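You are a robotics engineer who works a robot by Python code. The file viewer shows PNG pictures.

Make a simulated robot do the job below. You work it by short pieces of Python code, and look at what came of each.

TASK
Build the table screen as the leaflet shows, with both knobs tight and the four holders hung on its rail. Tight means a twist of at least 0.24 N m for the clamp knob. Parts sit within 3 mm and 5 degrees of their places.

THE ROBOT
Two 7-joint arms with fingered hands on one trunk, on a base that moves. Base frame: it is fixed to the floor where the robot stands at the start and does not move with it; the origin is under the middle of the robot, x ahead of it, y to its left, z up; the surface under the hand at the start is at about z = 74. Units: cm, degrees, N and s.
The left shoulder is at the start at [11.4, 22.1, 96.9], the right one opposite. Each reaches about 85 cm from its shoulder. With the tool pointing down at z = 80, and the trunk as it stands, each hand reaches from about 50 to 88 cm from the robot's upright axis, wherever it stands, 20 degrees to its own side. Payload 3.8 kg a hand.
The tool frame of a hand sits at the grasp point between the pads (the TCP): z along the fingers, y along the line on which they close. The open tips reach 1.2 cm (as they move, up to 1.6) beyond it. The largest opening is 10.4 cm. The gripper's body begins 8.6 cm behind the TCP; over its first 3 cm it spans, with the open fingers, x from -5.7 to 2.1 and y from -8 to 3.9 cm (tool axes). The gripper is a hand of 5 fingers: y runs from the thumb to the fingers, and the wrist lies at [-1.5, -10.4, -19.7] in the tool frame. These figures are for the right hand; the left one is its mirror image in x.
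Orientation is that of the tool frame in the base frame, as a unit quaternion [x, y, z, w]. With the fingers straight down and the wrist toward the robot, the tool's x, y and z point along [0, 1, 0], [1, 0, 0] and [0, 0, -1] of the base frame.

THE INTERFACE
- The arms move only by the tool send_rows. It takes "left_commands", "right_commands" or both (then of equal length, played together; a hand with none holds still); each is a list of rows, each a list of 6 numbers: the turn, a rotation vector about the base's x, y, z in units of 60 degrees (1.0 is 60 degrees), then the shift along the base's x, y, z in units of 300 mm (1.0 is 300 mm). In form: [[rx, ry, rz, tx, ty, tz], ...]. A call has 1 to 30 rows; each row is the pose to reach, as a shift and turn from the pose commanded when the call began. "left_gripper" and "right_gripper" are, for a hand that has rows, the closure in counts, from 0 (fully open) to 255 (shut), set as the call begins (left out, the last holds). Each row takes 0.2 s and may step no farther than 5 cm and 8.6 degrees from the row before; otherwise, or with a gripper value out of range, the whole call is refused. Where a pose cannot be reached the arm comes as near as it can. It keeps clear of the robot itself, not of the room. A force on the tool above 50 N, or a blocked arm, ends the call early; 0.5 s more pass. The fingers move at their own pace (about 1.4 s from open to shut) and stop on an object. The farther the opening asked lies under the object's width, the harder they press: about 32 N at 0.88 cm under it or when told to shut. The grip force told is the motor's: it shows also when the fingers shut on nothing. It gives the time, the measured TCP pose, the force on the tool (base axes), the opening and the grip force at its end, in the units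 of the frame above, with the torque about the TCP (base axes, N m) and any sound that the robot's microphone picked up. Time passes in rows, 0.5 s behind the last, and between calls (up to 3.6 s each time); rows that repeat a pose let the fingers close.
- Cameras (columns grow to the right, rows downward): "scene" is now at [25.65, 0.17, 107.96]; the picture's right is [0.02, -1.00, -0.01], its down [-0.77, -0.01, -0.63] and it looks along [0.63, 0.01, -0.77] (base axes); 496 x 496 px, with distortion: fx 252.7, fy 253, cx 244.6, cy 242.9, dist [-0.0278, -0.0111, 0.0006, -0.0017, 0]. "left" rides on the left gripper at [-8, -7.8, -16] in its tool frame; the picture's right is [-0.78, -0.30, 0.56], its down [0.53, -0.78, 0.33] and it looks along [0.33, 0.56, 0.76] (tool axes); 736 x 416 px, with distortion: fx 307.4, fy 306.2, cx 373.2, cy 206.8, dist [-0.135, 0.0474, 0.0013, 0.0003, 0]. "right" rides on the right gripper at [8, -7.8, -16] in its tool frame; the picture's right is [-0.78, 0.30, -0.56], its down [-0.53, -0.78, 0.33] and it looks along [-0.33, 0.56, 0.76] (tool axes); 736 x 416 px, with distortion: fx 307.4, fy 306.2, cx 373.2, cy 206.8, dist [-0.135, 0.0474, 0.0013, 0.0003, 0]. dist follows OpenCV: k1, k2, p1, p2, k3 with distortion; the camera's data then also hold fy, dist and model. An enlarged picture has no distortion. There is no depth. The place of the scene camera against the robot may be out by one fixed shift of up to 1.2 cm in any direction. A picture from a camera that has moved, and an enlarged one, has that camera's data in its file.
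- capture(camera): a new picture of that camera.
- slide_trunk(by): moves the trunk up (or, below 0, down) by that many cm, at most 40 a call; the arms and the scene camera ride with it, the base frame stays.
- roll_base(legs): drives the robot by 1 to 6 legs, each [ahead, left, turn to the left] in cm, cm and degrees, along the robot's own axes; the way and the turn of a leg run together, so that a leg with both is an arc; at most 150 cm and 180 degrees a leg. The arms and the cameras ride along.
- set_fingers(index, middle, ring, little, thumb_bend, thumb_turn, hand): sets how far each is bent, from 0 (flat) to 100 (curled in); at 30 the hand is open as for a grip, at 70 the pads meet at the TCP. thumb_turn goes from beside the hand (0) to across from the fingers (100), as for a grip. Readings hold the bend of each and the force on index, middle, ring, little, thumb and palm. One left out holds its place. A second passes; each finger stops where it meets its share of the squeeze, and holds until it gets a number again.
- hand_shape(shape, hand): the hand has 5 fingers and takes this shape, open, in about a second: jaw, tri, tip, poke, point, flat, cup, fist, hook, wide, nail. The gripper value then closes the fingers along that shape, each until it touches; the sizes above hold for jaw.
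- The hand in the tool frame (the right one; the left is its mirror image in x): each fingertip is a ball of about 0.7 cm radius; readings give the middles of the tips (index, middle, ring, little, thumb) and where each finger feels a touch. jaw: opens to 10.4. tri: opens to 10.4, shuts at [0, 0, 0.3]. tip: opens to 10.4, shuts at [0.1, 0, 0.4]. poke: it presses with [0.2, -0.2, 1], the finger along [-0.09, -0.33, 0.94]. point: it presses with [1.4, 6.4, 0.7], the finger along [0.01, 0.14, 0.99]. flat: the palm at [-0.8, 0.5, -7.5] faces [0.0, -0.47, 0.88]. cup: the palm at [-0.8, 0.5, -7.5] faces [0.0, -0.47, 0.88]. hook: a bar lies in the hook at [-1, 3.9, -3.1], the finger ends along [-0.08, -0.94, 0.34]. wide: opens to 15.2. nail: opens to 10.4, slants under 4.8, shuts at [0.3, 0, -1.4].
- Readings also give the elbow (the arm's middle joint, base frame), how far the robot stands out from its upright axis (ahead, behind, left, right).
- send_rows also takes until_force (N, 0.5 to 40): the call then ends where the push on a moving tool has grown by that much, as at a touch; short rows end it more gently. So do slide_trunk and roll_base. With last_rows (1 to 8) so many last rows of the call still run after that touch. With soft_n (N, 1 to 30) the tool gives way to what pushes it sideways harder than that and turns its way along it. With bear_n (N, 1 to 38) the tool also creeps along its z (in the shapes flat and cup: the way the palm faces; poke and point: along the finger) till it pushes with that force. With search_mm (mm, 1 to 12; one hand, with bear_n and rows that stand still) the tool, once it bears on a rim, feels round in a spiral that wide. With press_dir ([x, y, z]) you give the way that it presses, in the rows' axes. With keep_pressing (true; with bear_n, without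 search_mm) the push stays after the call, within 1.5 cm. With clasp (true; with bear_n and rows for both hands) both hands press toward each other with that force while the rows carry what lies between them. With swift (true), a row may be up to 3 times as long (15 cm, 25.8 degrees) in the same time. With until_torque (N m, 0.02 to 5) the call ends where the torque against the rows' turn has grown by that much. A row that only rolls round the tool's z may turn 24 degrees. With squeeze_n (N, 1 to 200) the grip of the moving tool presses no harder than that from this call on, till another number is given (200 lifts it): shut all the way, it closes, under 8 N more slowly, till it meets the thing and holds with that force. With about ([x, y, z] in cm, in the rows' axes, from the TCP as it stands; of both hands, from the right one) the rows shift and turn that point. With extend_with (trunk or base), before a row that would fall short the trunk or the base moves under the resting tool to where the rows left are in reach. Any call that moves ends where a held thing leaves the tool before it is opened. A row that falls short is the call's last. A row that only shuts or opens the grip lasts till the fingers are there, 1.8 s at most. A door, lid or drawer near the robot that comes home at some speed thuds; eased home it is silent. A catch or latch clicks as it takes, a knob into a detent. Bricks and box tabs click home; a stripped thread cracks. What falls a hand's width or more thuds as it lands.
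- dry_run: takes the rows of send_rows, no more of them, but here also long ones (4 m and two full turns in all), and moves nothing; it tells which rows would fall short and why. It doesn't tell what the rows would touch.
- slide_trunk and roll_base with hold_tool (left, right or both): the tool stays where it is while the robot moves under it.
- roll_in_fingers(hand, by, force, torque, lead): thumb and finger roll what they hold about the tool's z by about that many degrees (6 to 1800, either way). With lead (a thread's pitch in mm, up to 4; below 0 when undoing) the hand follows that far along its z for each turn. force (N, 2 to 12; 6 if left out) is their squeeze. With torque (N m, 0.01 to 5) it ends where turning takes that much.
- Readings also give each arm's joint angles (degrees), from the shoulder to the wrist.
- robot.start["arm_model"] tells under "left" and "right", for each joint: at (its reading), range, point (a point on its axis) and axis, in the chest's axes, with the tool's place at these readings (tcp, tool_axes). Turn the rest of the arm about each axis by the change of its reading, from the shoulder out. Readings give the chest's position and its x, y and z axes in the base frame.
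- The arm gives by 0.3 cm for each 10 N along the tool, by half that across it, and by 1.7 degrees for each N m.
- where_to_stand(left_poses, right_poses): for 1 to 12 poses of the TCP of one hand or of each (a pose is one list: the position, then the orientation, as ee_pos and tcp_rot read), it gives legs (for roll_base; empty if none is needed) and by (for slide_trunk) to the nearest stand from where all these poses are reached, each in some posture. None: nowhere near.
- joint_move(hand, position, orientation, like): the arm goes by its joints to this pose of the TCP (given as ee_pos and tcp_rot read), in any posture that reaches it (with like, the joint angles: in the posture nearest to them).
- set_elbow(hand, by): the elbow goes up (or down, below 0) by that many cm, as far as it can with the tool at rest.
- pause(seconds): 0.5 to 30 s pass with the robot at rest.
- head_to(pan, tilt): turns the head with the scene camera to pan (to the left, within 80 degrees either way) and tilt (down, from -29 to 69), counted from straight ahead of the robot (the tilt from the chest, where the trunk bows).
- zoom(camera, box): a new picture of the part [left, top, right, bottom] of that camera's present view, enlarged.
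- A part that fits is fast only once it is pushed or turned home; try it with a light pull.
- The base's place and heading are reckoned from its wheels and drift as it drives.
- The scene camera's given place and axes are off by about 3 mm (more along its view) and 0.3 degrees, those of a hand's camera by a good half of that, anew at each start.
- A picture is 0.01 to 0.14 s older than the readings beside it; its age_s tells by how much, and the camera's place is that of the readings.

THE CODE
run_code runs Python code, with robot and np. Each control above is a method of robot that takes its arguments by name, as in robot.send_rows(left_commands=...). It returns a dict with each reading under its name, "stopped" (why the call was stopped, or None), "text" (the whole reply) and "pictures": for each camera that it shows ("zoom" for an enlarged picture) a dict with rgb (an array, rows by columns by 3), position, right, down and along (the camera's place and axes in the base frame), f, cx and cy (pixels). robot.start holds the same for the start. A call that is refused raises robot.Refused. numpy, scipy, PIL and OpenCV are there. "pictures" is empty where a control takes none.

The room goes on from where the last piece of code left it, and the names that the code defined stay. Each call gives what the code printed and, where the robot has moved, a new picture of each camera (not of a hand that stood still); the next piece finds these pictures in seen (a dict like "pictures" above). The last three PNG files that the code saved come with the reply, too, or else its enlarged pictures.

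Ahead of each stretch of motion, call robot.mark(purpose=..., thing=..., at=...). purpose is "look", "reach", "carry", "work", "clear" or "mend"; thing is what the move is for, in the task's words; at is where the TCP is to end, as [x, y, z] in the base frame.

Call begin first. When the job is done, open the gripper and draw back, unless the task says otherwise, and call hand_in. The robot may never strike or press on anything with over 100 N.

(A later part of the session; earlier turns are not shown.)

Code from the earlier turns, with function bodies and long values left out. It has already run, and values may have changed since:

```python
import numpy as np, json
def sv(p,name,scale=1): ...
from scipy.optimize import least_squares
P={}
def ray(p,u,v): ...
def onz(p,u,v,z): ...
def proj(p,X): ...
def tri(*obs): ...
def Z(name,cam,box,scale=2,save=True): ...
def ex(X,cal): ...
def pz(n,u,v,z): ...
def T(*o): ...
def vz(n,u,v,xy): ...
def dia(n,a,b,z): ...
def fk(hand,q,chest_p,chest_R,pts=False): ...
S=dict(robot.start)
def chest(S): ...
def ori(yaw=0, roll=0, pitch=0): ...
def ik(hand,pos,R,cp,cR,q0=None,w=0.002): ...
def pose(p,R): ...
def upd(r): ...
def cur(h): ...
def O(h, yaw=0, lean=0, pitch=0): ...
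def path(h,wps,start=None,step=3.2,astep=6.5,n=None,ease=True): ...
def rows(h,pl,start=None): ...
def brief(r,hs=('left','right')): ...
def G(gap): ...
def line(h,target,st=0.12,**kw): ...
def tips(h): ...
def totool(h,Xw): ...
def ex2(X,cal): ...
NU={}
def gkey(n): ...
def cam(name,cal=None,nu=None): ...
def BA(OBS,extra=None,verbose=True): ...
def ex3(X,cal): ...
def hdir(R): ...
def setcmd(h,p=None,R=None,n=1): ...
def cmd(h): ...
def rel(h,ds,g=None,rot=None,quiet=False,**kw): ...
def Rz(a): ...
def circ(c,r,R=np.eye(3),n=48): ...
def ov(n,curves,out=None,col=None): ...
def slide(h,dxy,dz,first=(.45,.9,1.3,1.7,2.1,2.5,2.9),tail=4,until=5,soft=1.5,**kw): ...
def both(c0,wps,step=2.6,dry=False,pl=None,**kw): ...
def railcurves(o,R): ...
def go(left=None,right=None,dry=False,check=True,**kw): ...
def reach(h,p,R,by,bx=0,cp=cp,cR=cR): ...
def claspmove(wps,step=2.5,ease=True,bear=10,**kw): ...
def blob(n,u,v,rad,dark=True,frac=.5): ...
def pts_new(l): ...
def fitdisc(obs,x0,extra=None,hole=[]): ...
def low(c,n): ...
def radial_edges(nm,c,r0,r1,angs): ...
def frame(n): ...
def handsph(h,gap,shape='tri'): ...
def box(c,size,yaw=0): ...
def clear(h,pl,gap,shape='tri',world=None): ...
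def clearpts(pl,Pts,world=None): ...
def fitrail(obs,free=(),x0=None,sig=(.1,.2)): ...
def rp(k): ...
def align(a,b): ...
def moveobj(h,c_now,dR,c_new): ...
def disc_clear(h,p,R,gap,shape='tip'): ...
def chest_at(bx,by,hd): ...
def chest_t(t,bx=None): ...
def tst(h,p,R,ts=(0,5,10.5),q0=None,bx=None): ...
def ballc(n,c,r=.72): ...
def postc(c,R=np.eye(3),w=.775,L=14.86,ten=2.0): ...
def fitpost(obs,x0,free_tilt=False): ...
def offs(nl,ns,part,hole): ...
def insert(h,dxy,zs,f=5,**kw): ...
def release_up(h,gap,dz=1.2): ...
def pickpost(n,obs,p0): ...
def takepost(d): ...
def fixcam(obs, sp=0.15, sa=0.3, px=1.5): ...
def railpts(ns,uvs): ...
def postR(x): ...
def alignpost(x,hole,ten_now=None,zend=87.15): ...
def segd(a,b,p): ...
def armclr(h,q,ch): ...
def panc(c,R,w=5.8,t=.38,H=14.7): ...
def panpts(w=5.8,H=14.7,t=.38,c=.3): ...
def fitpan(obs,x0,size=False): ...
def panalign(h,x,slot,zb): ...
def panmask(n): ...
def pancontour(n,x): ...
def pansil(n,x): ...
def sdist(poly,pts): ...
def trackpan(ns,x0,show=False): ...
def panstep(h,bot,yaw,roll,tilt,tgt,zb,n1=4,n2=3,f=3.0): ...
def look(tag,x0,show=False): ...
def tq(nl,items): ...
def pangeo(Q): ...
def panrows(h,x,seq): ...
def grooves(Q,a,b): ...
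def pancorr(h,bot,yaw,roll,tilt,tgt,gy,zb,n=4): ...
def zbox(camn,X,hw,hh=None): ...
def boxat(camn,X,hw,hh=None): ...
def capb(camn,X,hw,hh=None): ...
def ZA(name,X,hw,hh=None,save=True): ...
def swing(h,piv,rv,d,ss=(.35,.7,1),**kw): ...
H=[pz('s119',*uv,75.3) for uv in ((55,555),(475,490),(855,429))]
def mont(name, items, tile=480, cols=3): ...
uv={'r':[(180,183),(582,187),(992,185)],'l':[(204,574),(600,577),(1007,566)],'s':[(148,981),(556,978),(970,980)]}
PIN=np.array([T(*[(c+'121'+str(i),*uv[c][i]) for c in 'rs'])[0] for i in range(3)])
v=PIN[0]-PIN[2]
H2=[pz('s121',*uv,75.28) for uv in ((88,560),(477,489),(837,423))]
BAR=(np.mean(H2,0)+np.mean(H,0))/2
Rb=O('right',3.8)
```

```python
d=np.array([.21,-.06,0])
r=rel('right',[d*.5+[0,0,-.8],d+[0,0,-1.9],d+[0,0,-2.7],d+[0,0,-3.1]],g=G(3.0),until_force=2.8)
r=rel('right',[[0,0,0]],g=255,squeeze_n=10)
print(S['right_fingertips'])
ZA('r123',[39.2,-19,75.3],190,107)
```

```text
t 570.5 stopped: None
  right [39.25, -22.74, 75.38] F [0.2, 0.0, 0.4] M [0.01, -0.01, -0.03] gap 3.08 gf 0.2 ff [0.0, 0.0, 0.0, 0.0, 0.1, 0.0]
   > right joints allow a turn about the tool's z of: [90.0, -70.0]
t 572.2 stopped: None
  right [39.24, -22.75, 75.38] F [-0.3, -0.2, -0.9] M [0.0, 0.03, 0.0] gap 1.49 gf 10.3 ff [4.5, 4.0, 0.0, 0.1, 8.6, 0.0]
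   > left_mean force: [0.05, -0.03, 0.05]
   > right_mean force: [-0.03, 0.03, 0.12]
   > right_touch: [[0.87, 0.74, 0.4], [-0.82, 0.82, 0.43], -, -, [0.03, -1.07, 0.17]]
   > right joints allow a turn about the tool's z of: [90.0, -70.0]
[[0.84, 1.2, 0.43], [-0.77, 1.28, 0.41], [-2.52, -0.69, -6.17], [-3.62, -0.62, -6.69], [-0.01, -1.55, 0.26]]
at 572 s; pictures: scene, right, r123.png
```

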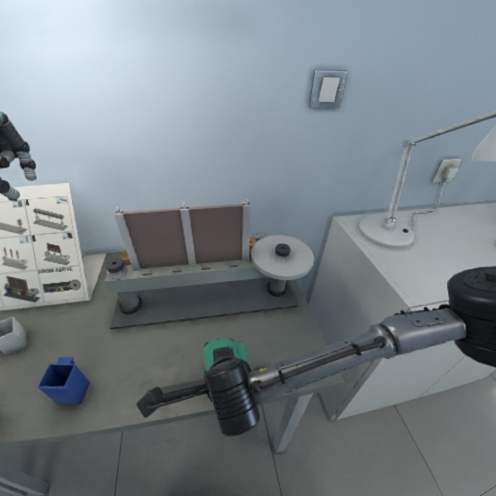

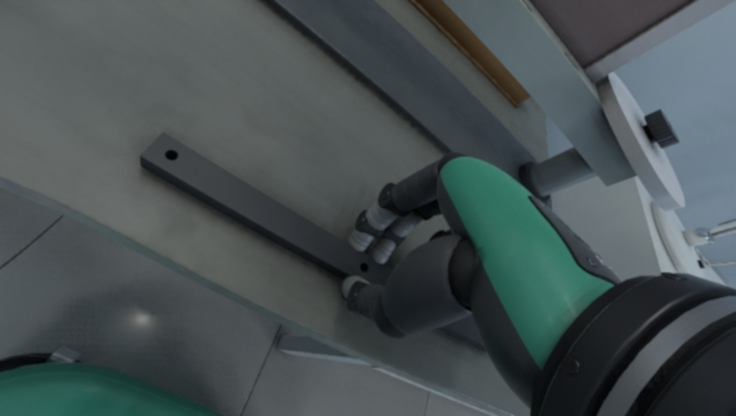

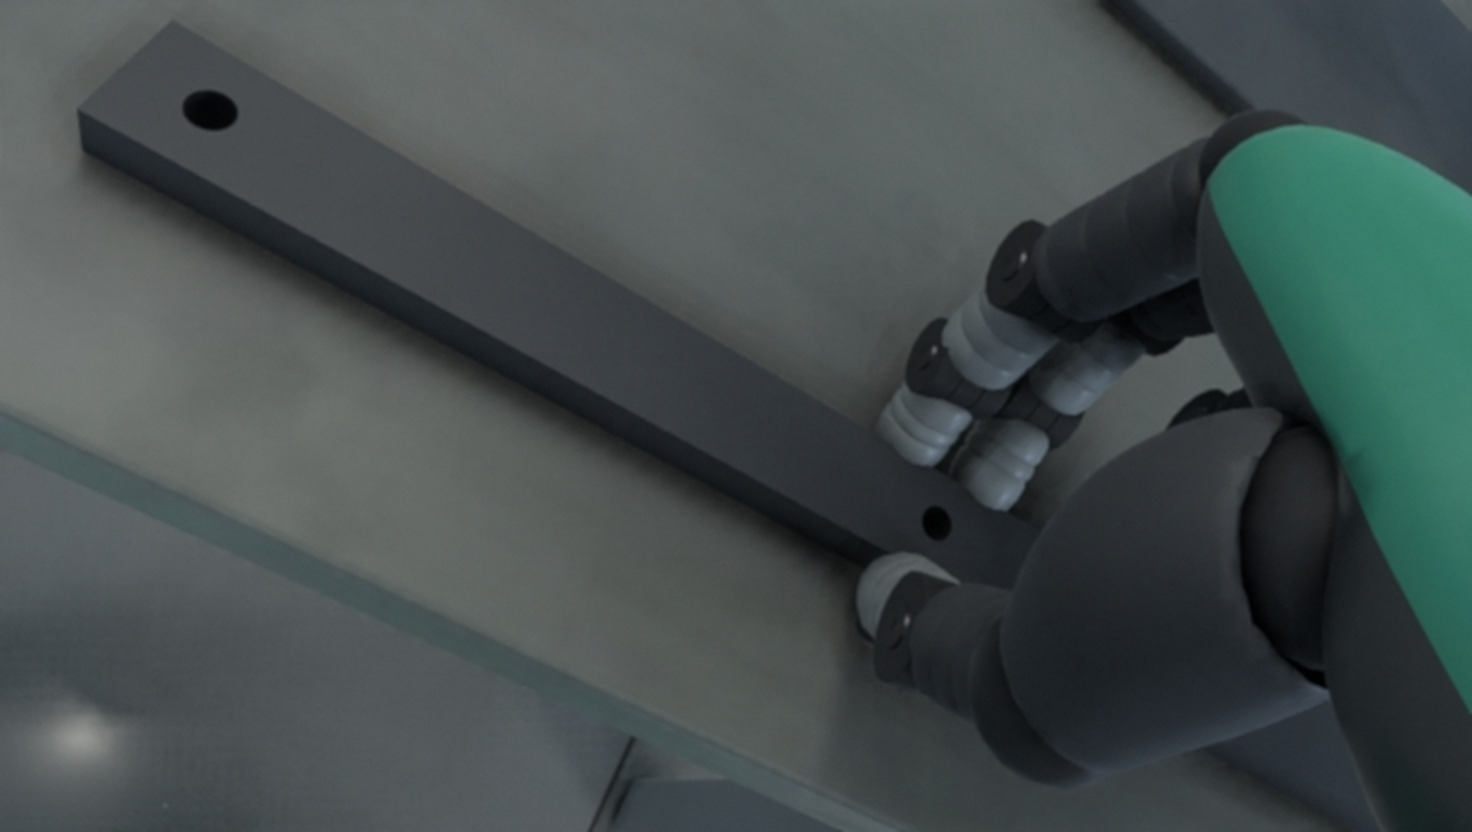

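```python
Hh=[pz('r123',*uv,75.28) for uv in ((210,110),(937,523))]; print(np.round(Hh,2), np.linalg.norm(Hh[0]-Hh[1]), np.round([totool('right',X) for X in Hh],2))
robot.mark(purpose='carry',thing='top bar',at=[61.7,-18.2,104.5])
r=rel('right',[[0,0,.4],[0,0,1.2],[0.1,0,2.5],[.3,0,4]])
print(S['right_fingertips'])
Z('r124','right',[int(b) for b in capb('right',np.array([39.2,-19,75.3])+[.3,0,4],190,107)]);
```

```text
[[ 38.19 -10.39  75.28]
 [ 39.3  -22.89  75.28]] 12.552694479961012 [[12.4  -0.22  0.13]
 [-0.15  0.05  0.1 ]]
t 573.5 stopped: None
  right [39.88, -22.77, 79.49] F [-0.2, 0.5, -0.2] M [0.0, -0.01, 0.02] gap 1.51 gf 9.9 ff [4.6, 4.2, 0.0, 0.0, 8.8, 0.0]
   > right_touch: [[0.99, 0.67, 0.46], [-0.85, 0.74, 0.21], -, -, [-0.03, -1.07, 0.15]]
   > right joints allow a turn about the tool's z of: [80.0, -70.0]
[[0.84, 1.2, 0.43], [-0.83, 1.21, 0.3], [-2.59, -0.46, -6.55], [-3.77, -0.52, -7.11], [-0.01, -1.55, 0.26]]
at 573 s; pictures: scene, right, r124.png
```

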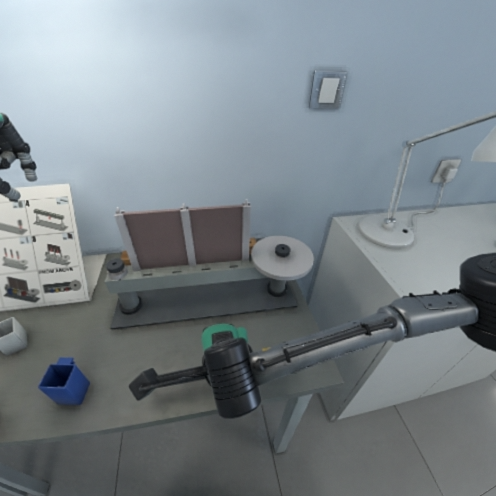

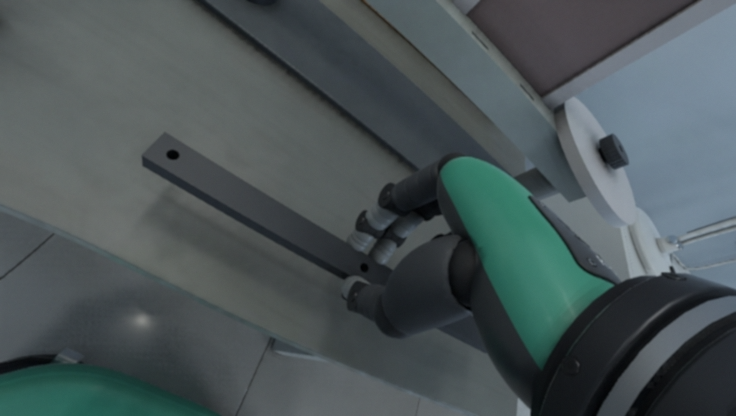

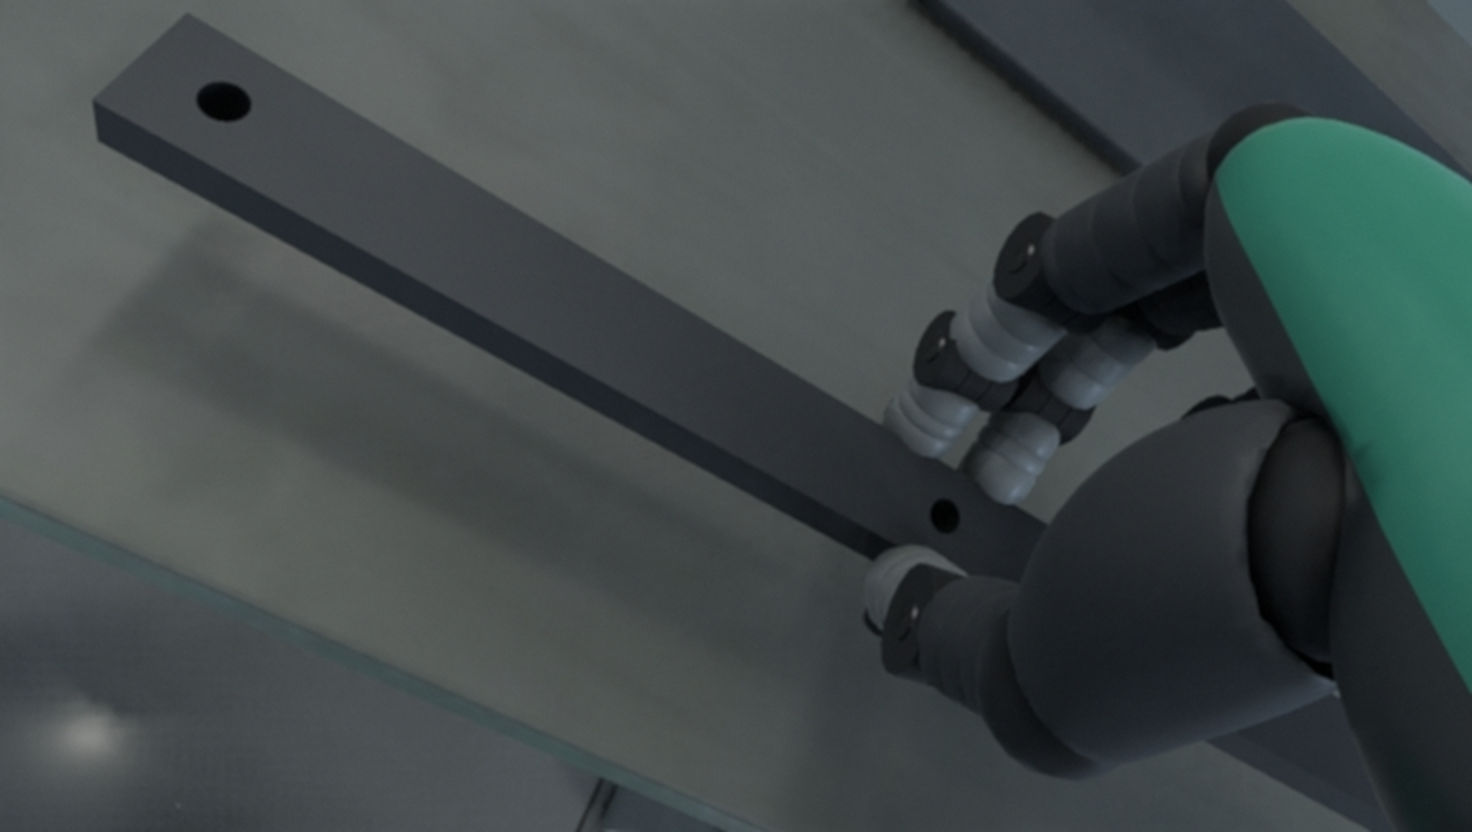

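```python
Z('s124a','scene',[0,235,90,325]); Z('l124a','left',[230,280,450,404]); Z('r124a','right',[140,135,210,175])
```

```text
at 573 s; pictures: s124a.png, l124a.png, r124a.png
```

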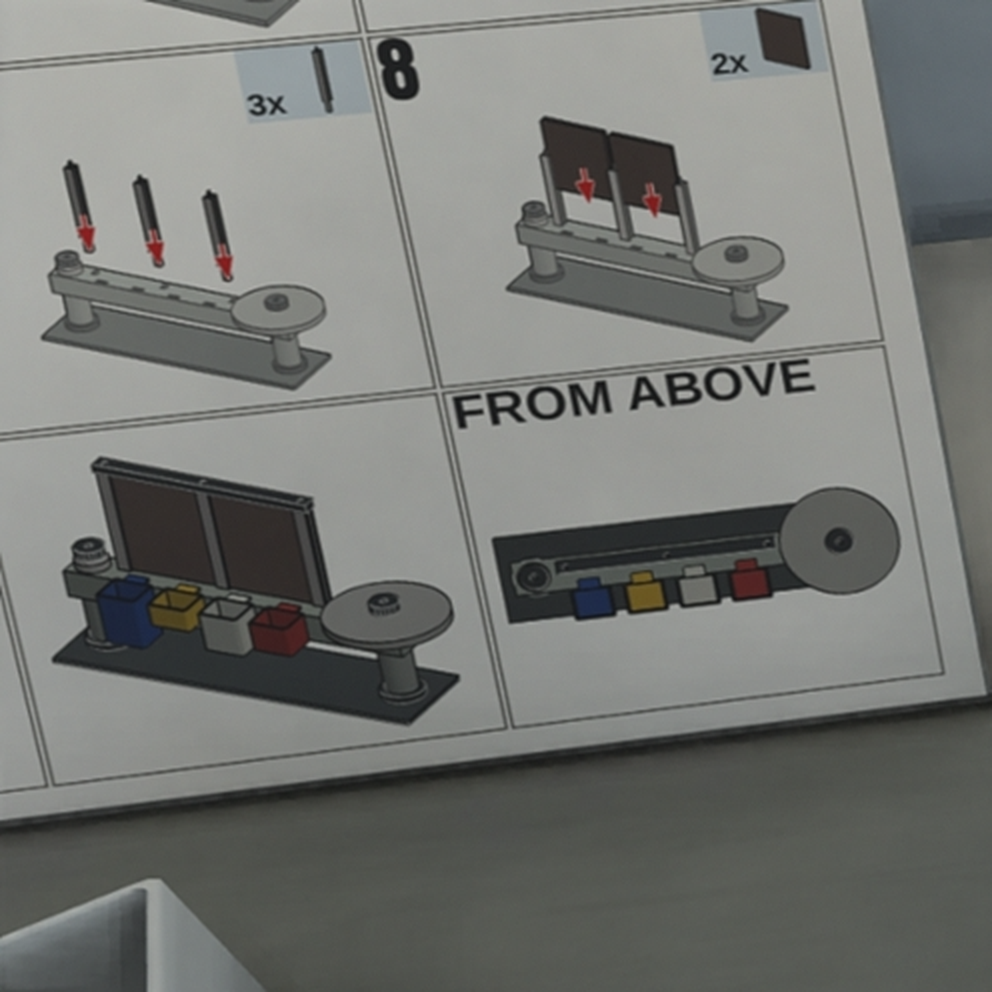

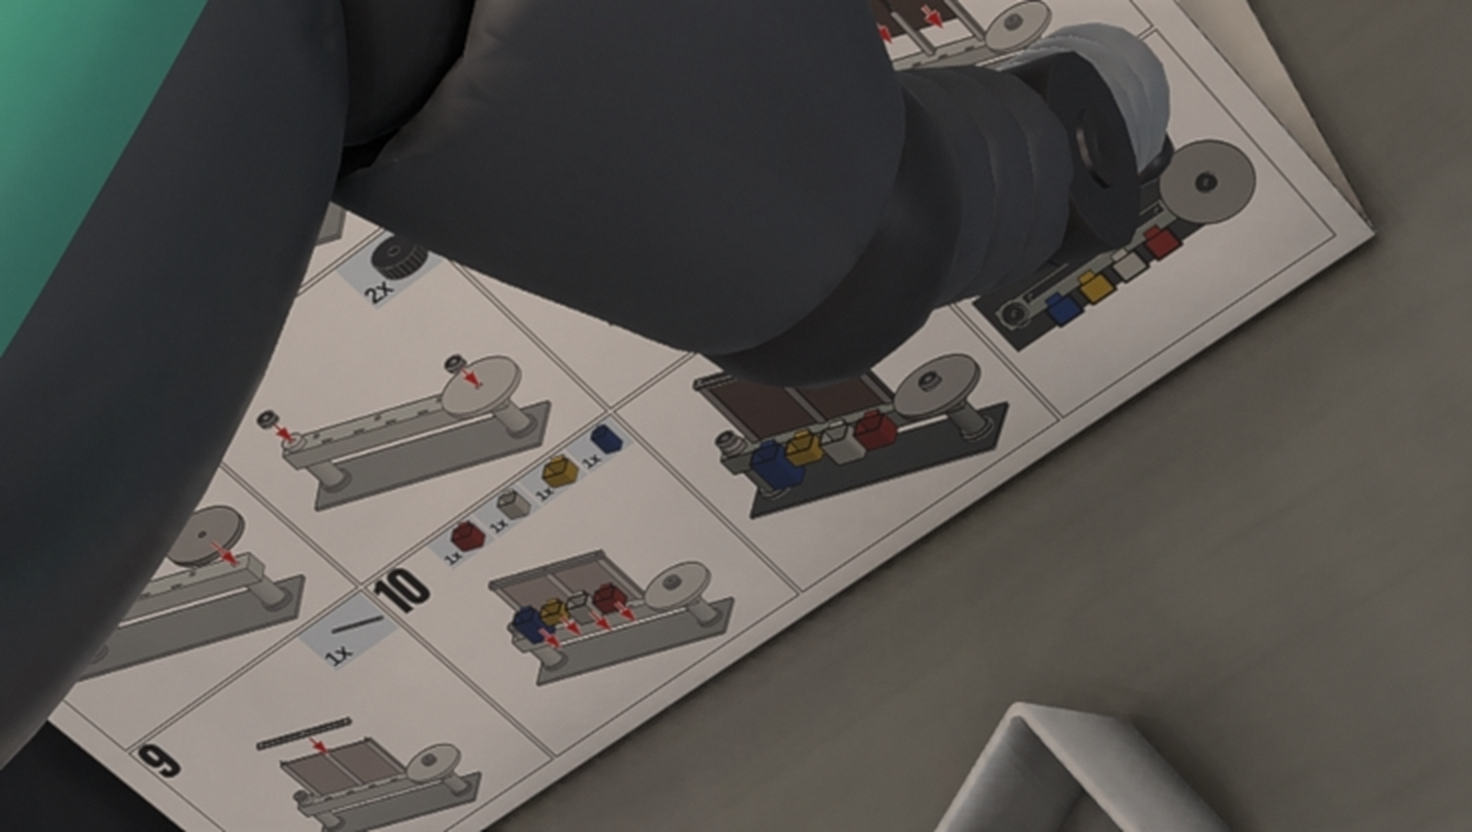

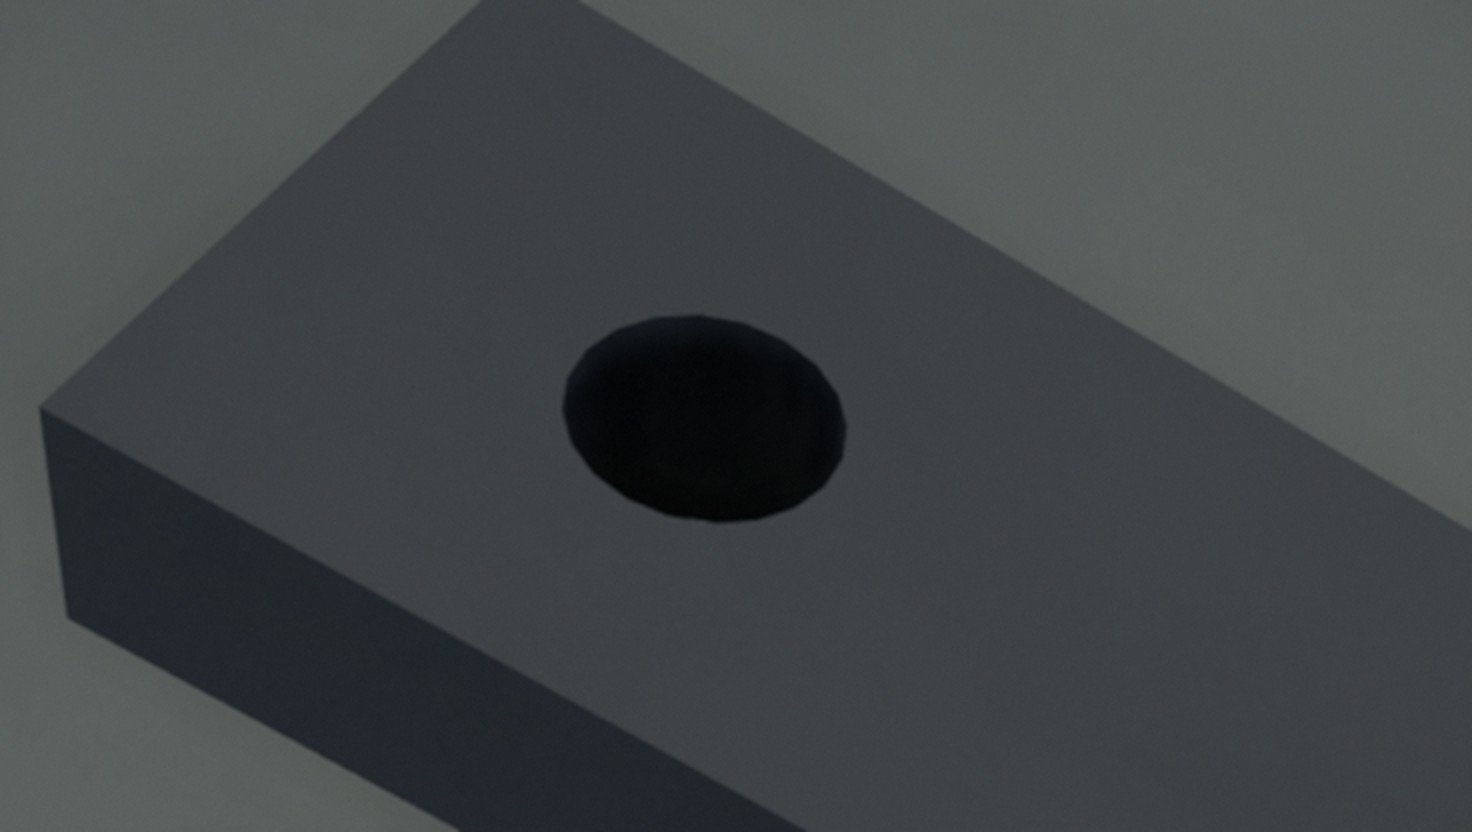

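```python
print(P['l124a']['position'])
Rt=O('right',1.2); c=PIN.mean(0); print(c)
r=go(right=[((42.5,-21.8,90),O('right',3)),((49,-20,102),O('right',2)),((56,-18.7,105.6),Rt),((c[0],c[1]+.1,104.7),Rt)],step=3.0)
print(S['right_fingertips'])
pp=[p+[0,0,.8] for p in PIN]
mont('m125',[(c+'125'+str(i),pp[i],{'s':12,'l':26,'r':30}[c]) for c in 'rls' for i in range(3)],tile=440)
```

```text
[ 42.2   -2.69 127.1 ]
[ 61.687 -18.234 102.765]
t 577.0 stopped: None
  right [61.7, -18.08, 104.96] F [-0.9, -0.7, -0.2] M [0.01, 0.03, -0.03] gap 1.51 gf 10.4 ff [4.5, 4.1, 0.1, 0.1, 8.6, 0.0]
   > right_touch: [[0.9, 0.67, 0.4], [-0.93, 0.71, 0.25], -, -, [0.01, -1.07, 0.18]]
   > right joints allow a turn about the tool's z of: [60.0, -90.0]
  err right [0.013 0.054 0.26 ] 0.19 q [103.0, 12.3, -79.5, 74.8, 59.1, -84.3, 60.7]
[[0.84, 1.2, 0.43], [-0.83, 1.21, 0.3], [-2.59, -0.46, -6.55], [-3.77, -0.52, -7.11], [-0.01, -1.55, 0.26]]
at 577 s; pictures: scene, right, m125.png
```

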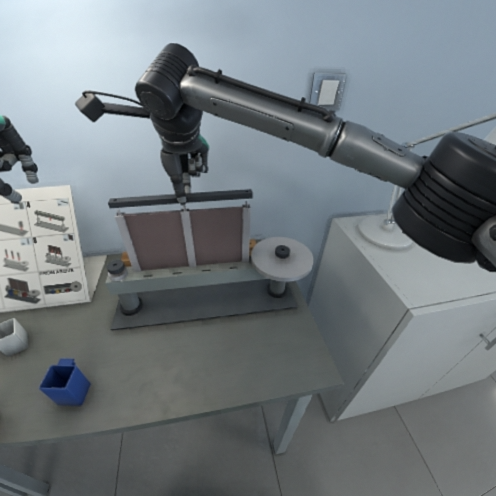

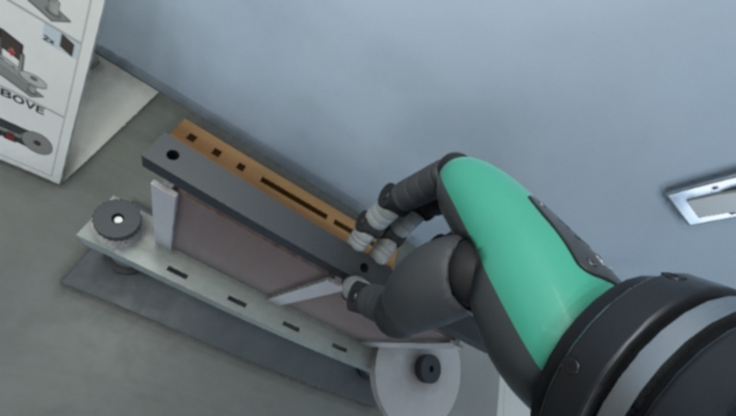

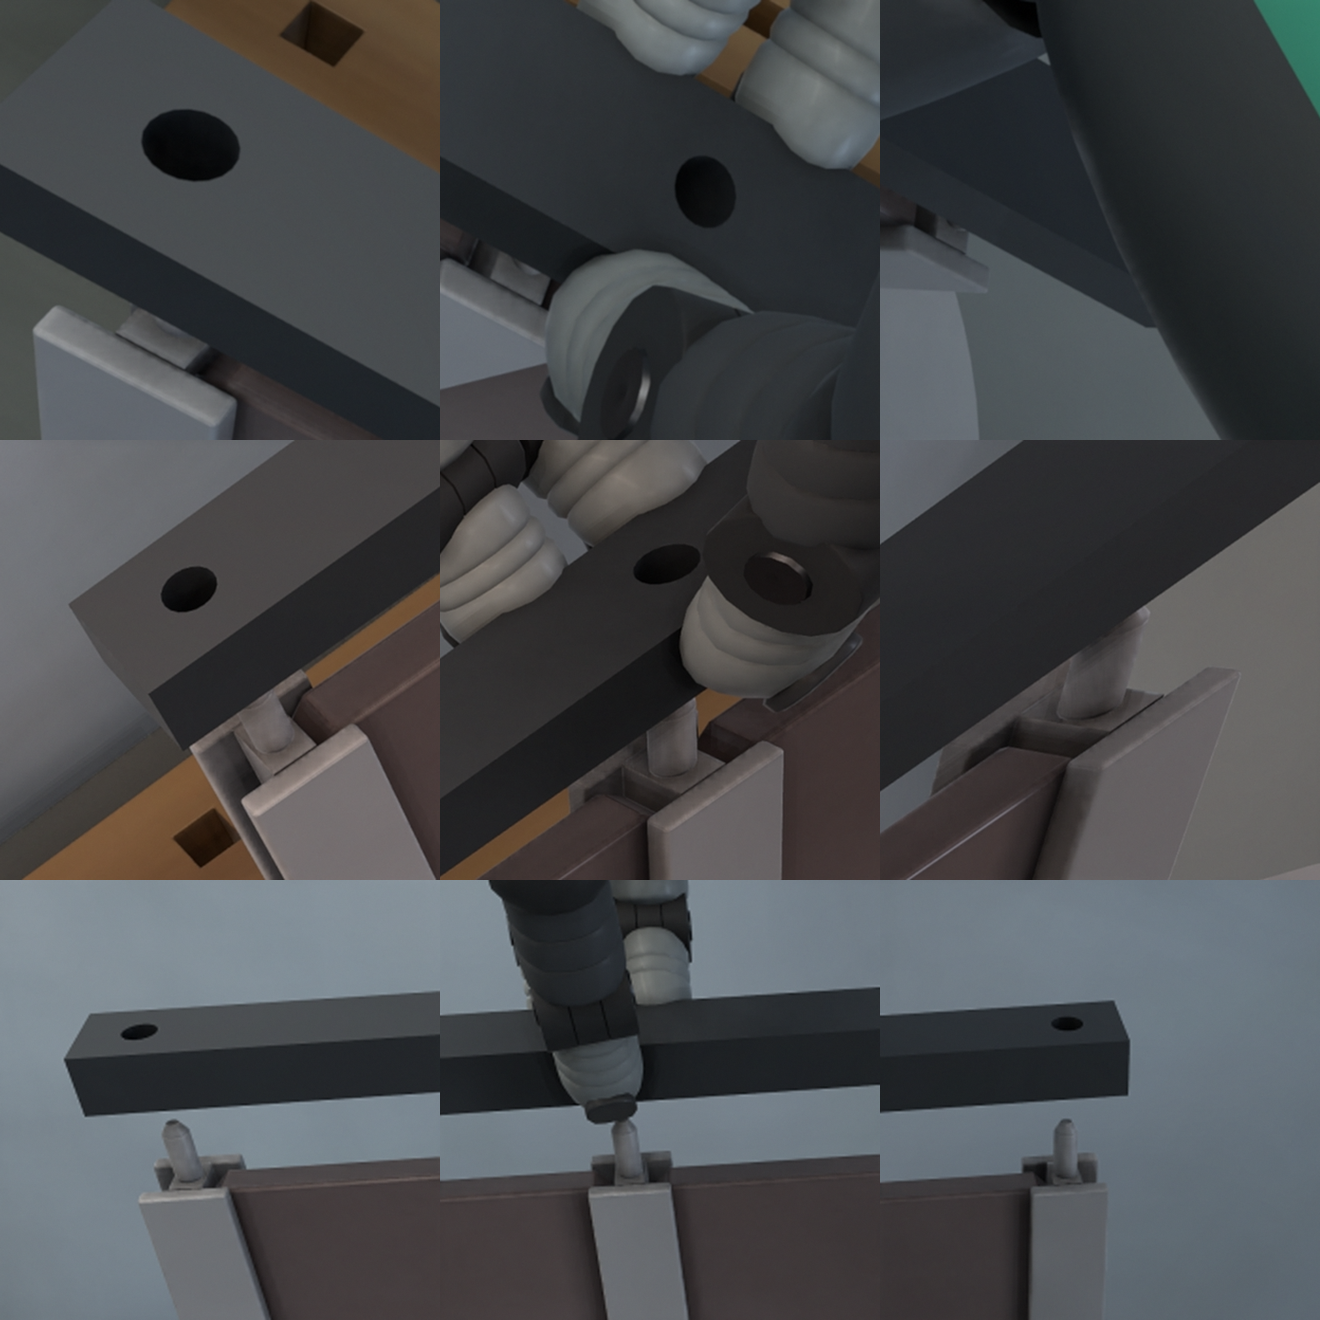

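```python
BM={'hL':[0,12.46,0],'hM':[0,0,0],'hR':[0,-12.46,0],'LFT':[-.89,13.52,0],'LFB':[-.89,13.52,-1.18],'LBT':[.89,13.52,0],'RFT':[-.89,-13.52,0],'RFB':[-.89,-13.52,-1.18],'RBT':[.89,-13.52,0]}
BM={k:np.array(v,float) for k,v in BM.items()}
def fitbar(obs,lines=(),x0=(61.7,-18.2,104.8,2.4,0,0)):
    def res(x):
        R=postR(x); o=[(proj(cam(n),[x[:3]+R@BM[k]])[0]-np.array(uv))/cam(n)['f']*np.linalg.norm(x[:3]+R@BM[k]-cam(n)['position']) for n,k,uv in obs]
        l=[]
        for n,a,b,uv in lines:
            o_,d=ray(cam(n),*uv); A=x[:3]+R@BM[a]; B=x[:3]+R@BM[b]; nn=np.cross(d,B-A); l.append((A-o_)@nn/np.linalg.norm(nn))
        return np.r_[np.ravel(o),l]
    s=least_squares(res,x0); return s.x,s.fun.round(2)
for nm,o in (('hL',(('l1250',189,589),('s1250',139,1032),('r1250',191,145))),('hM',(('l1251',667,563),('r1251',705,191))),('LFT',(('l1250',150,693),('s1250',65,1058))),('LFB',(('l1250',186,749),('s1250',86,1116))),('LBT',(('l1250',69,603),('s1250',90,1014))),
  ('p1FL',(('l1250',252,816),('s1250',140,1203),('r1250',34,333))),('p1FR',(('l1250',365,737),('s1250',229,1198),('r1250',222,430))),('p3FL',(('l1252',1075,772),('s1252',1032,1196))),('p3FR',(('l1252',1240,675),('s1252',1107,1192),('r1252',987,290))),('RFB',(('s1252',1128,1094),('r1252',1150,327)))):
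    X,e=T(*o); print(nm,X.round(2),e, T(*o[:2])[0].round(2))
for i,uv in enumerate(((175,1122),(624,1121),(1066,1121))): print(proj(cam('s125%d'%i),PIN[i]).round(1),uv)
print(proj(cam('l1252'),PIN[2]))
```

```text
hL [ 61.11  -5.71 104.81] [0.07, 0.06, 0.03] [ 61.11  -5.72 104.81]
hM [ 61.42 -18.02 105.2 ] [0.04, 0.04] [ 61.42 -18.02 105.2 ]
LFT [ 60.18  -4.68 104.81] [0.05, 0.05] [ 60.18  -4.68 104.81]
LFB [ 60.16  -4.71 103.62] [0.06, 0.06] [ 60.16  -4.71 103.62]
LBT [ 61.97  -4.6  104.78] [0.07, 0.07] [ 61.97  -4.6  104.78]
p1FL [ 60.31  -5.01 101.61] [0.07, 0.04, 0.03] [ 60.37  -5.01 101.57]
p1FR [ 60.4   -6.6  101.58] [0.07, 0.04, 0.04] [ 60.48  -6.6  101.53]
p3FL [ 61.54 -29.95 101.53] [0.05, 0.05] [ 61.54 -29.95 101.53]
p3FR [ 61.38 -31.47 101.61] [0.04, 0.03, 0.02] [ 61.36 -31.46 101.63]
RFB [ 61.14 -31.76 103.93] [0.01, 0.01] [ 61.14 -31.76 103.93]
[[ 177.5 1124.6]] (175, 1122)
[[ 624.9 1120. ]] (624, 1121)
[[1067.5 1122. ]] (1066, 1121)
[[1111.36   611.769]]
at 577 s; pictures: none, as the robot has not moved
```

```python
def pc(i,s): return np.r_[PIN[i][:2],101.56]+Rz(2.39)@[-.775,.78*s,0]
print([gkey(n) for n in ('l1250','l1252','s1250','s1252','r1250','r1252')])
for n,X,uv in (('l1250',pc(0,1),(252,816)),('l1250',pc(0,-1),(365,737)),('l1251',pc(1,1),(658,830)),('l1251',pc(1,-1),(783,750)),('l1252',pc(2,1),(1075,772)),('l1252',pc(2,-1),(1240,675)),('r1250',pc(0,1),(34,333)),('r1250',pc(0,-1),(222,430)),('r1252',pc(2,-1),(987,290)),('s1250',pc(0,1),(140,1203)),('s1252',pc(2,-1),(1107,1192))):
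    print(n,proj(cam(n),X).round(1),uv)
```

```text
[('l', np.float64(42.19), np.float64(-2.68), np.float64(127.11), np.float64(0.702), np.float64(0.209), np.float64(-0.68)), ('l', np.float64(42.19), np.float64(-2.68), np.float64(127.11), np.float64(0.702), np.float64(0.209), np.float64(-0.68)), ('s', np.float64(16.38), np.float64(-23.58), np.float64(128.47), np.float64(0.78), np.float64(-0.106), np.float64(-0.617)), ('s', np.float64(16.38), np.float64(-23.58), np.float64(128.47), np.float64(0.78), np.float64(-0.106), np.float64(-0.617)), ('r', np.float64(53.88), np.float64(-10.19), np.float64(120.89), np.float64(0.564), np.float64(-0.32), np.float64(-0.761)), ('r', np.float64(53.88), np.float64(-10.19), np.float64(120.89), np.float64(0.564), np.float64(-0.32), np.float64(-0.761))]
l1250 [[253.6 820.1]] (252, 816)
l1250 [[365.4 742.9]] (365, 737)
l1251 [[661.7 835.6]] (658, 830)
l1251 [[777.5 755.7]] (783, 750)
l1252 [[1089.9  776.5]] (1075, 772)
l1252 [[1231.6  678.7]] (1240, 675)
r1250 [[ 46.  331.9]] (34, 333)
r1250 [[226.4 426.6]] (222, 430)
r1252 [[989.4 285.7]] (987, 290)
s1250 [[ 142.9 1201.6]] (140, 1203)
s1252 [[1109.7 1190.7]] (1107, 1192)
at 577 s; pictures: none, as the robot has not moved
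```

```python
ZA('r126a',PIN[0]+[-.3,0,.6],78,44); ZA('r126b',PIN[2]+[-.5,1.5,.3],46,26); ZA('l126b',PIN[2]+[-.2,-.3,.9],60,34)
```

```text
at 577 s; pictures: r126a.png, r126b.png, l126b.png
```

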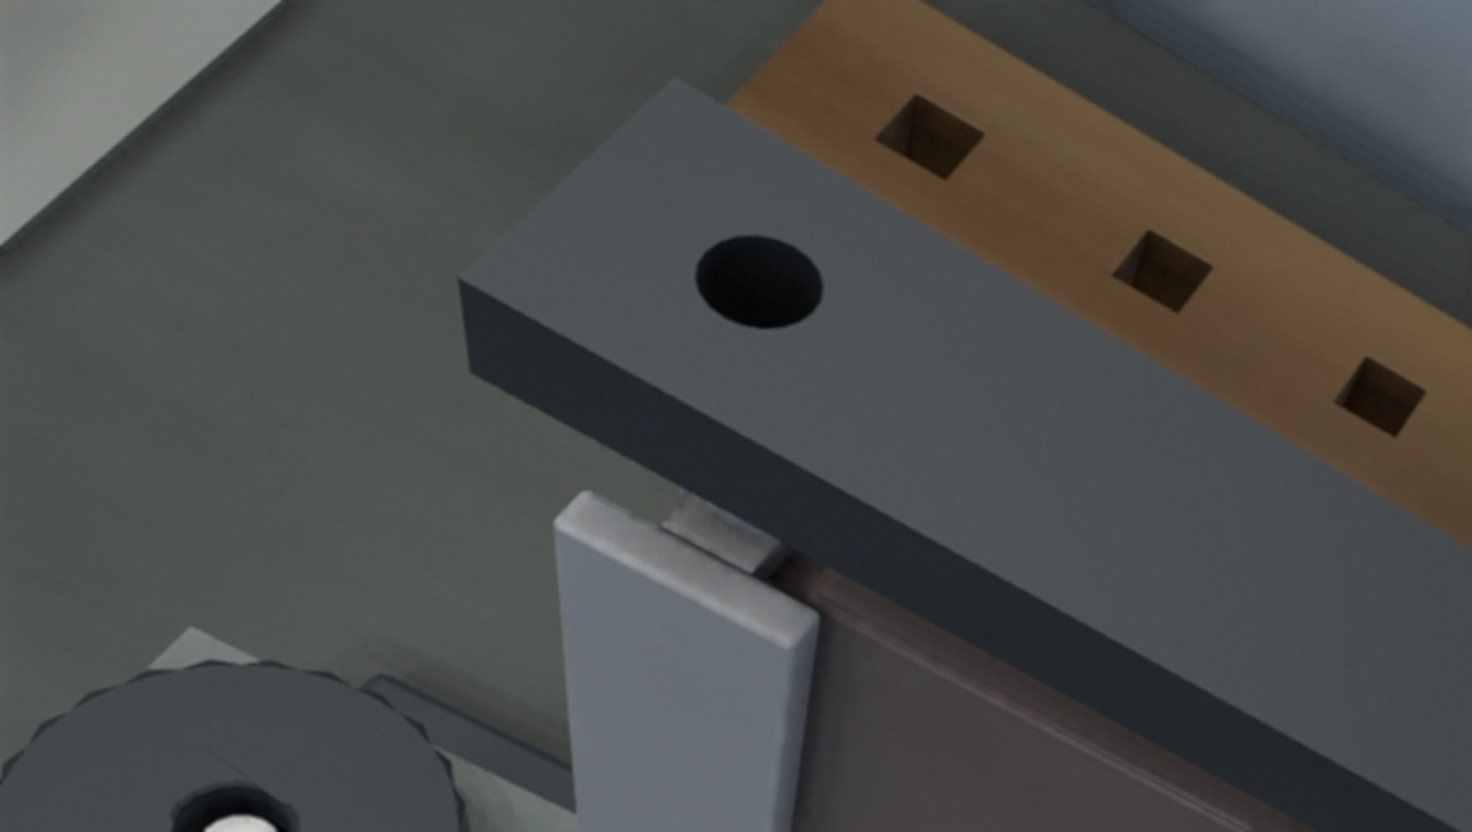

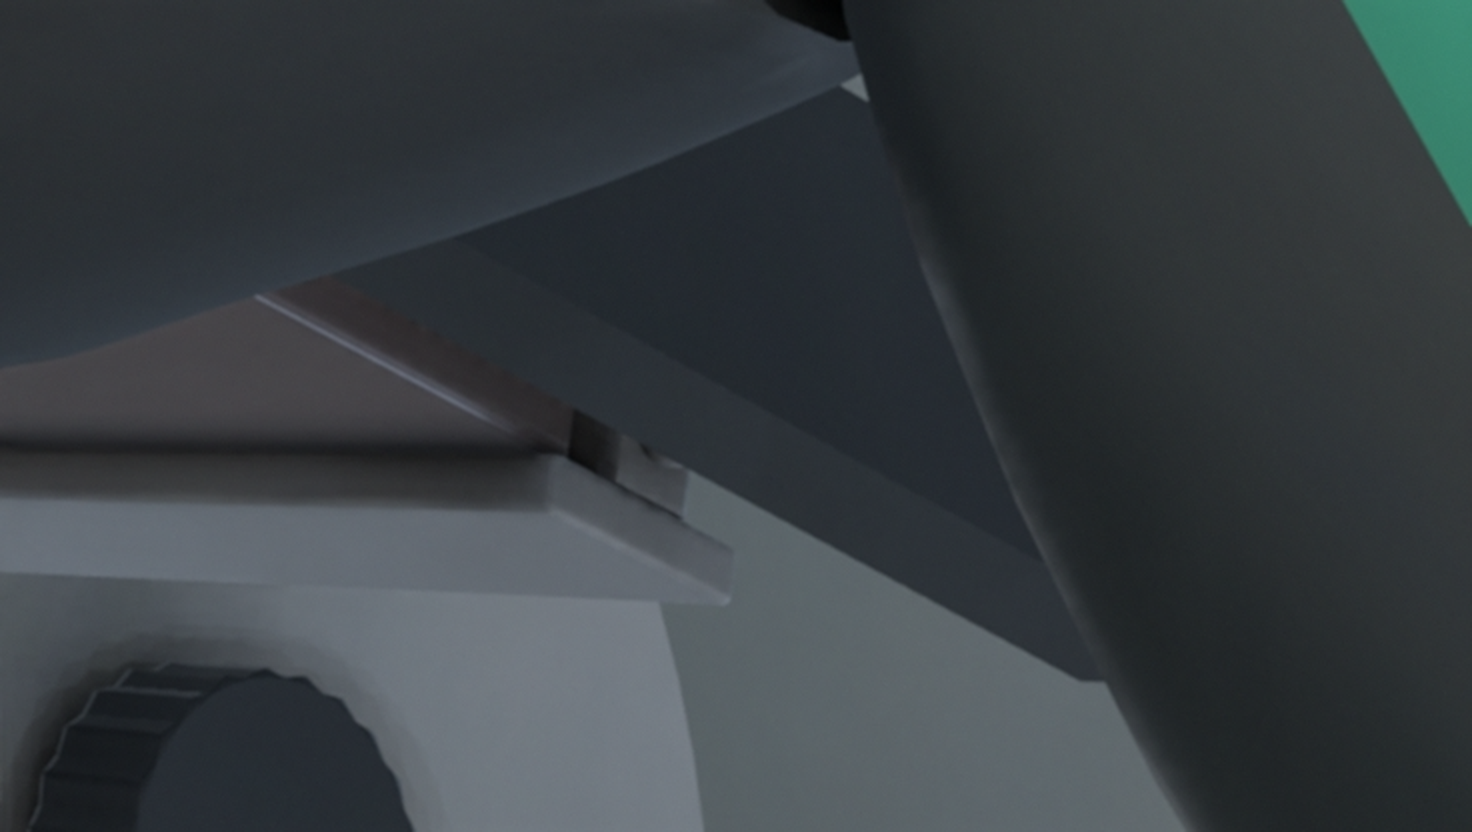

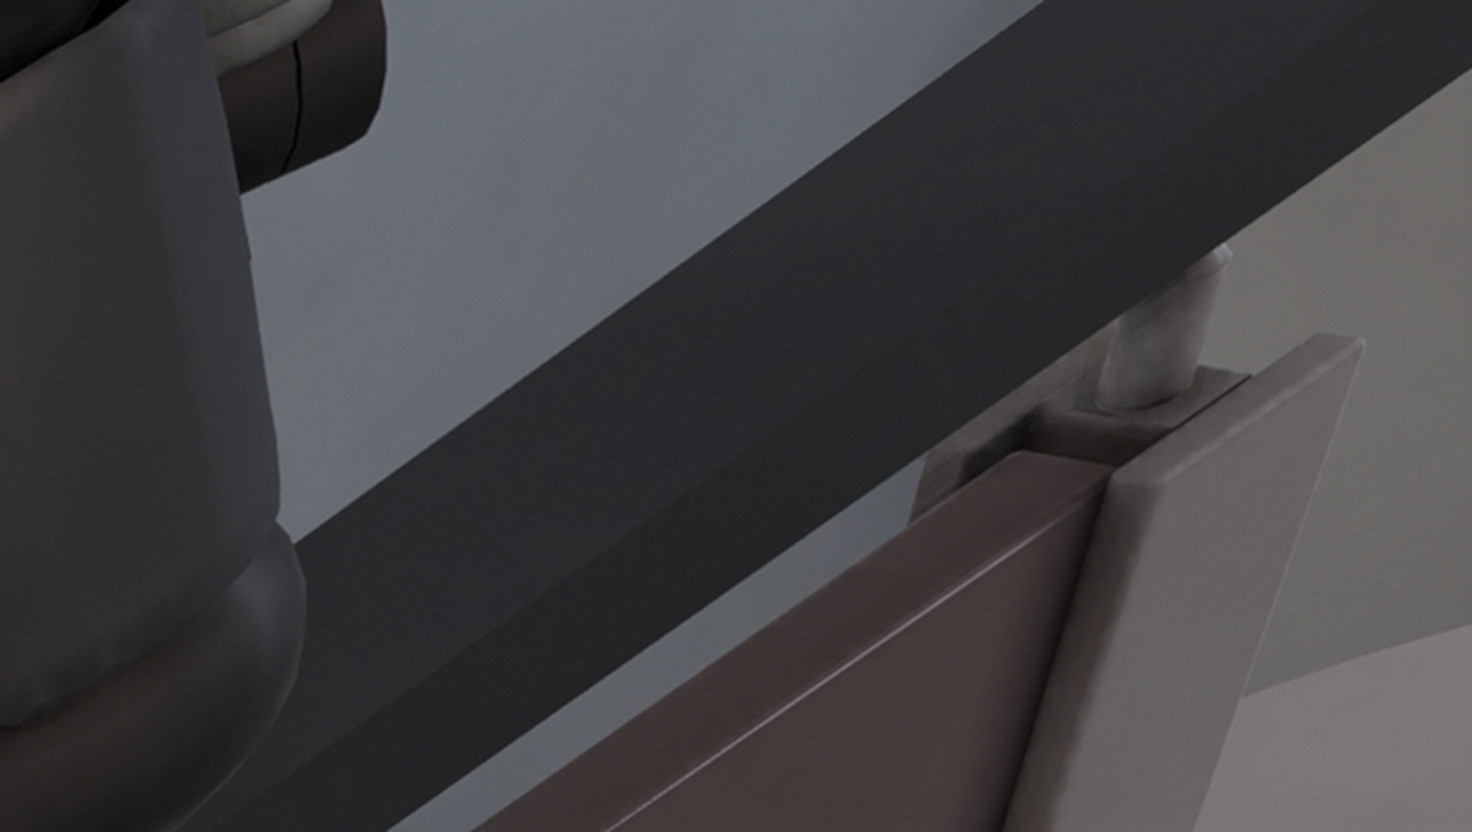

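```python
PM={'FL':[-.775,.78,101.55],'FR':[-.775,-.78,101.55],'wL':[-.45,.29,101.56],'wR':[-.45,-.29,101.56],'tip':[0,0,102.76]}
def pm(i,k): v=np.array(PM[k]); return np.r_[PIN[i][:2],0]+Rz(2.39)@v
def joint(pobs,bobs,lines,x0):
    keys=list(dict.fromkeys(gkey(o[0]) for o in list(pobs)+list(bobs)+list(lines)))
    def res(x):
        nu=dict(NU); 
        for i,k in enumerate(keys): nu[k]=x[6+6*i:12+6*i]
        C={}
        def cm(n):
            if n not in C: C[n]=cam(n,nu=nu)
            return C[n]
        def e(n,X,uv): c=cm(n); return (proj(c,[X])[0]-np.array(uv))/c['f']*((X-c['position'])@c['along'])
        R=postR(x); o=[e(n,pm(i,k),uv) for n,i,k,uv in pobs]+[e(n,x[:3]+R@BM[k],uv) for n,k,uv in bobs]; l=[]
        for n,a,b,uv in lines:
            o_,d=ray(cm(n),*uv); A=x[:3]+R@BM[a]; B=x[:3]+R@BM[b]; nn=np.cross(d,B-A); l.append((A-o_)@nn/np.linalg.norm(nn))
        pr=np.ravel([np.r_[x[6+6*i:9+6*i]/.15,x[9+6*i:12+6*i]/.3] for i in range(len(keys))])*.025
        return np.r_[np.ravel(o),l,pr]
    s=least_squares(res,np.r_[x0,np.zeros(6*len(keys))]); x=s.x; R=postR(x)
    print('bar',x[:6].round(2),'res',s.fun[:-6*len(keys)].round(2)); print('nudges',x[6:].reshape(-1,6).round(2))
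    for i,k in enumerate(('hL','hM','hR')): hb=x[:3]+R@(BM[k]+[0,0,-1.18]); print(k,'bottom - pin tip',(hb-np.r_[PIN[i][:2],102.76]).round(2))
    return x[:6]
pobs=[('r126a',0,'FL',(555,522)),('r126a',0,'FR',(790,650)),('r126a',0,'wL',(663,526)),('r126a',0,'wR',(752,573)),('r126b',2,'FL',(550,509)),('r126b',2,'FR',(730,603)),('r126b',2,'wL',(614,481)),('r126b',2,'wR',(683,518)),
 ('l126b',2,'FL',(1158,490)),('l126b',2,'FR',(1365,342)),('l126b',2,'wR',(1251,376)),('l1250',0,'FL',(252,818)),('l1250',0,'FR',(366,738)),('s1250',0,'tip',(175,1122)),('s1251',1,'tip',(624,1121)),('s1252',2,'tip',(1066,1121))]
bobs=[('r126a','hL',(759,282)),('r126a','LFT',(460,279)),('r126a','LFB',(471,373)),('r126a','LBT',(676,79)),('r1251','hM',(705,191)),('r126b','RFB',(1081,680)),
 ('l1250','hL',(189,589)),('l1250','LFT',(150,693)),('l1250','LFB',(186,749)),('l1250','LBT',(69,603)),('l1251','hM',(667,563)),
 ('s1250','hL',(139,1032)),('s1250','LFT',(65,1058)),('s1250','LFB',(86,1116)),('s1250','LBT',(90,1014)),('s1252','hR',(1067,1023)),('s1252','RFT',(1130,1040)),('s1252','RFB',(1128,1094)),('s1252','RBT',(1114,1001))]
lines=[('l126b','LFB','RFB',(1472,68)),('l126b','LFB','RFB',(388,831)),('l126b','LBT','RBT',(1043,0)),('r126b','LFB','RFB',(690,470))]
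xb=joint(pobs,bobs,lines,[61.7,-18.2,104.8,2.4,0,0])
```

```text
bar [ 61.61 -18.18 104.89   2.12  -0.7    0.87] res [-0.   -0.    0.01 -0.02  0.   -0.   -0.01 -0.01 -0.   -0.    0.    0.
  0.01  0.   -0.01 -0.01 -0.01 -0.03  0.01 -0.01 -0.01  0.01  0.01 -0.02
 -0.01  0.01 -0.03  0.04 -0.   -0.01  0.05  0.02 -0.02  0.    0.    0.
  0.    0.02  0.    0.01  0.01  0.01 -0.    0.   -0.01  0.01 -0.   -0.01
 -0.02  0.    0.02  0.    0.01  0.01  0.   -0.01  0.01  0.    0.   -0.02
  0.03 -0.02  0.02  0.   -0.03 -0.01 -0.02  0.   -0.03 -0.01 -0.   -0.
  0.02 -0.  ]
nudges [[ 0.06 -0.06 -0.05 -0.02 -0.21  0.12]
 [ 0.01  0.01 -0.12 -0.04 -0.03  0.07]
 [ 0.16  0.05 -0.05  0.    0.05 -0.06]]
hL bottom - pin tip [-0.03  0.04  0.81]
hM bottom - pin tip [-0.1   0.01  0.95]
hR bottom - pin tip [-0.15  0.07  1.1 ]
at 577 s; pictures: none, as the robot has not moved
```

```python
robot.mark(purpose='carry',thing='top bar',at=[61.75,-18.15,102.8])
d=np.array([.09,-.04,0]); rv=np.array([.25,-.4,.28])
zs=[-.2,-.5,-.75,-1.0,-1.25,-1.55]
r=rel('right',[d*.7+[0,0,zs[0]]]+[d+[0,0,z] for z in zs[1:]],rot=[rv*.7]+[rv]*5,until_force=2.6)
print(S['right_fingertips'])
pp=[p+[0,0,-.2] for p in PIN]
mont('m127',[(c+'127'+str(i),pp[i],{'s':12,'l':26,'r':30}[c]) for c in 'rls' for i in range(3)],tile=440)
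```

```text
t 578.5 stopped: None
  right [61.86, -18.12, 103.26] F [0.8, 0.2, -0.7] M [-0.02, -0.01, 0.0] gap 1.39 gf 10.4 ff [3.6, 2.9, 0.1, 0.0, 6.3, 0.0]
   > right_touch: [[0.94, 0.75, 0.27], [-0.88, 0.76, 0.34], -, -, [0.12, -1.0, 0.21]]
   > right joints allow a turn about the tool's z of: [60.0, -90.0]
[[0.91, 1.0, 0.29], [-0.95, 1.08, 0.35], [-2.64, -0.46, -6.61], [-3.62, -0.51, -7.07], [-0.02, -1.29, 0.2]]
at 579 s; pictures: scene, right, m127.png
```

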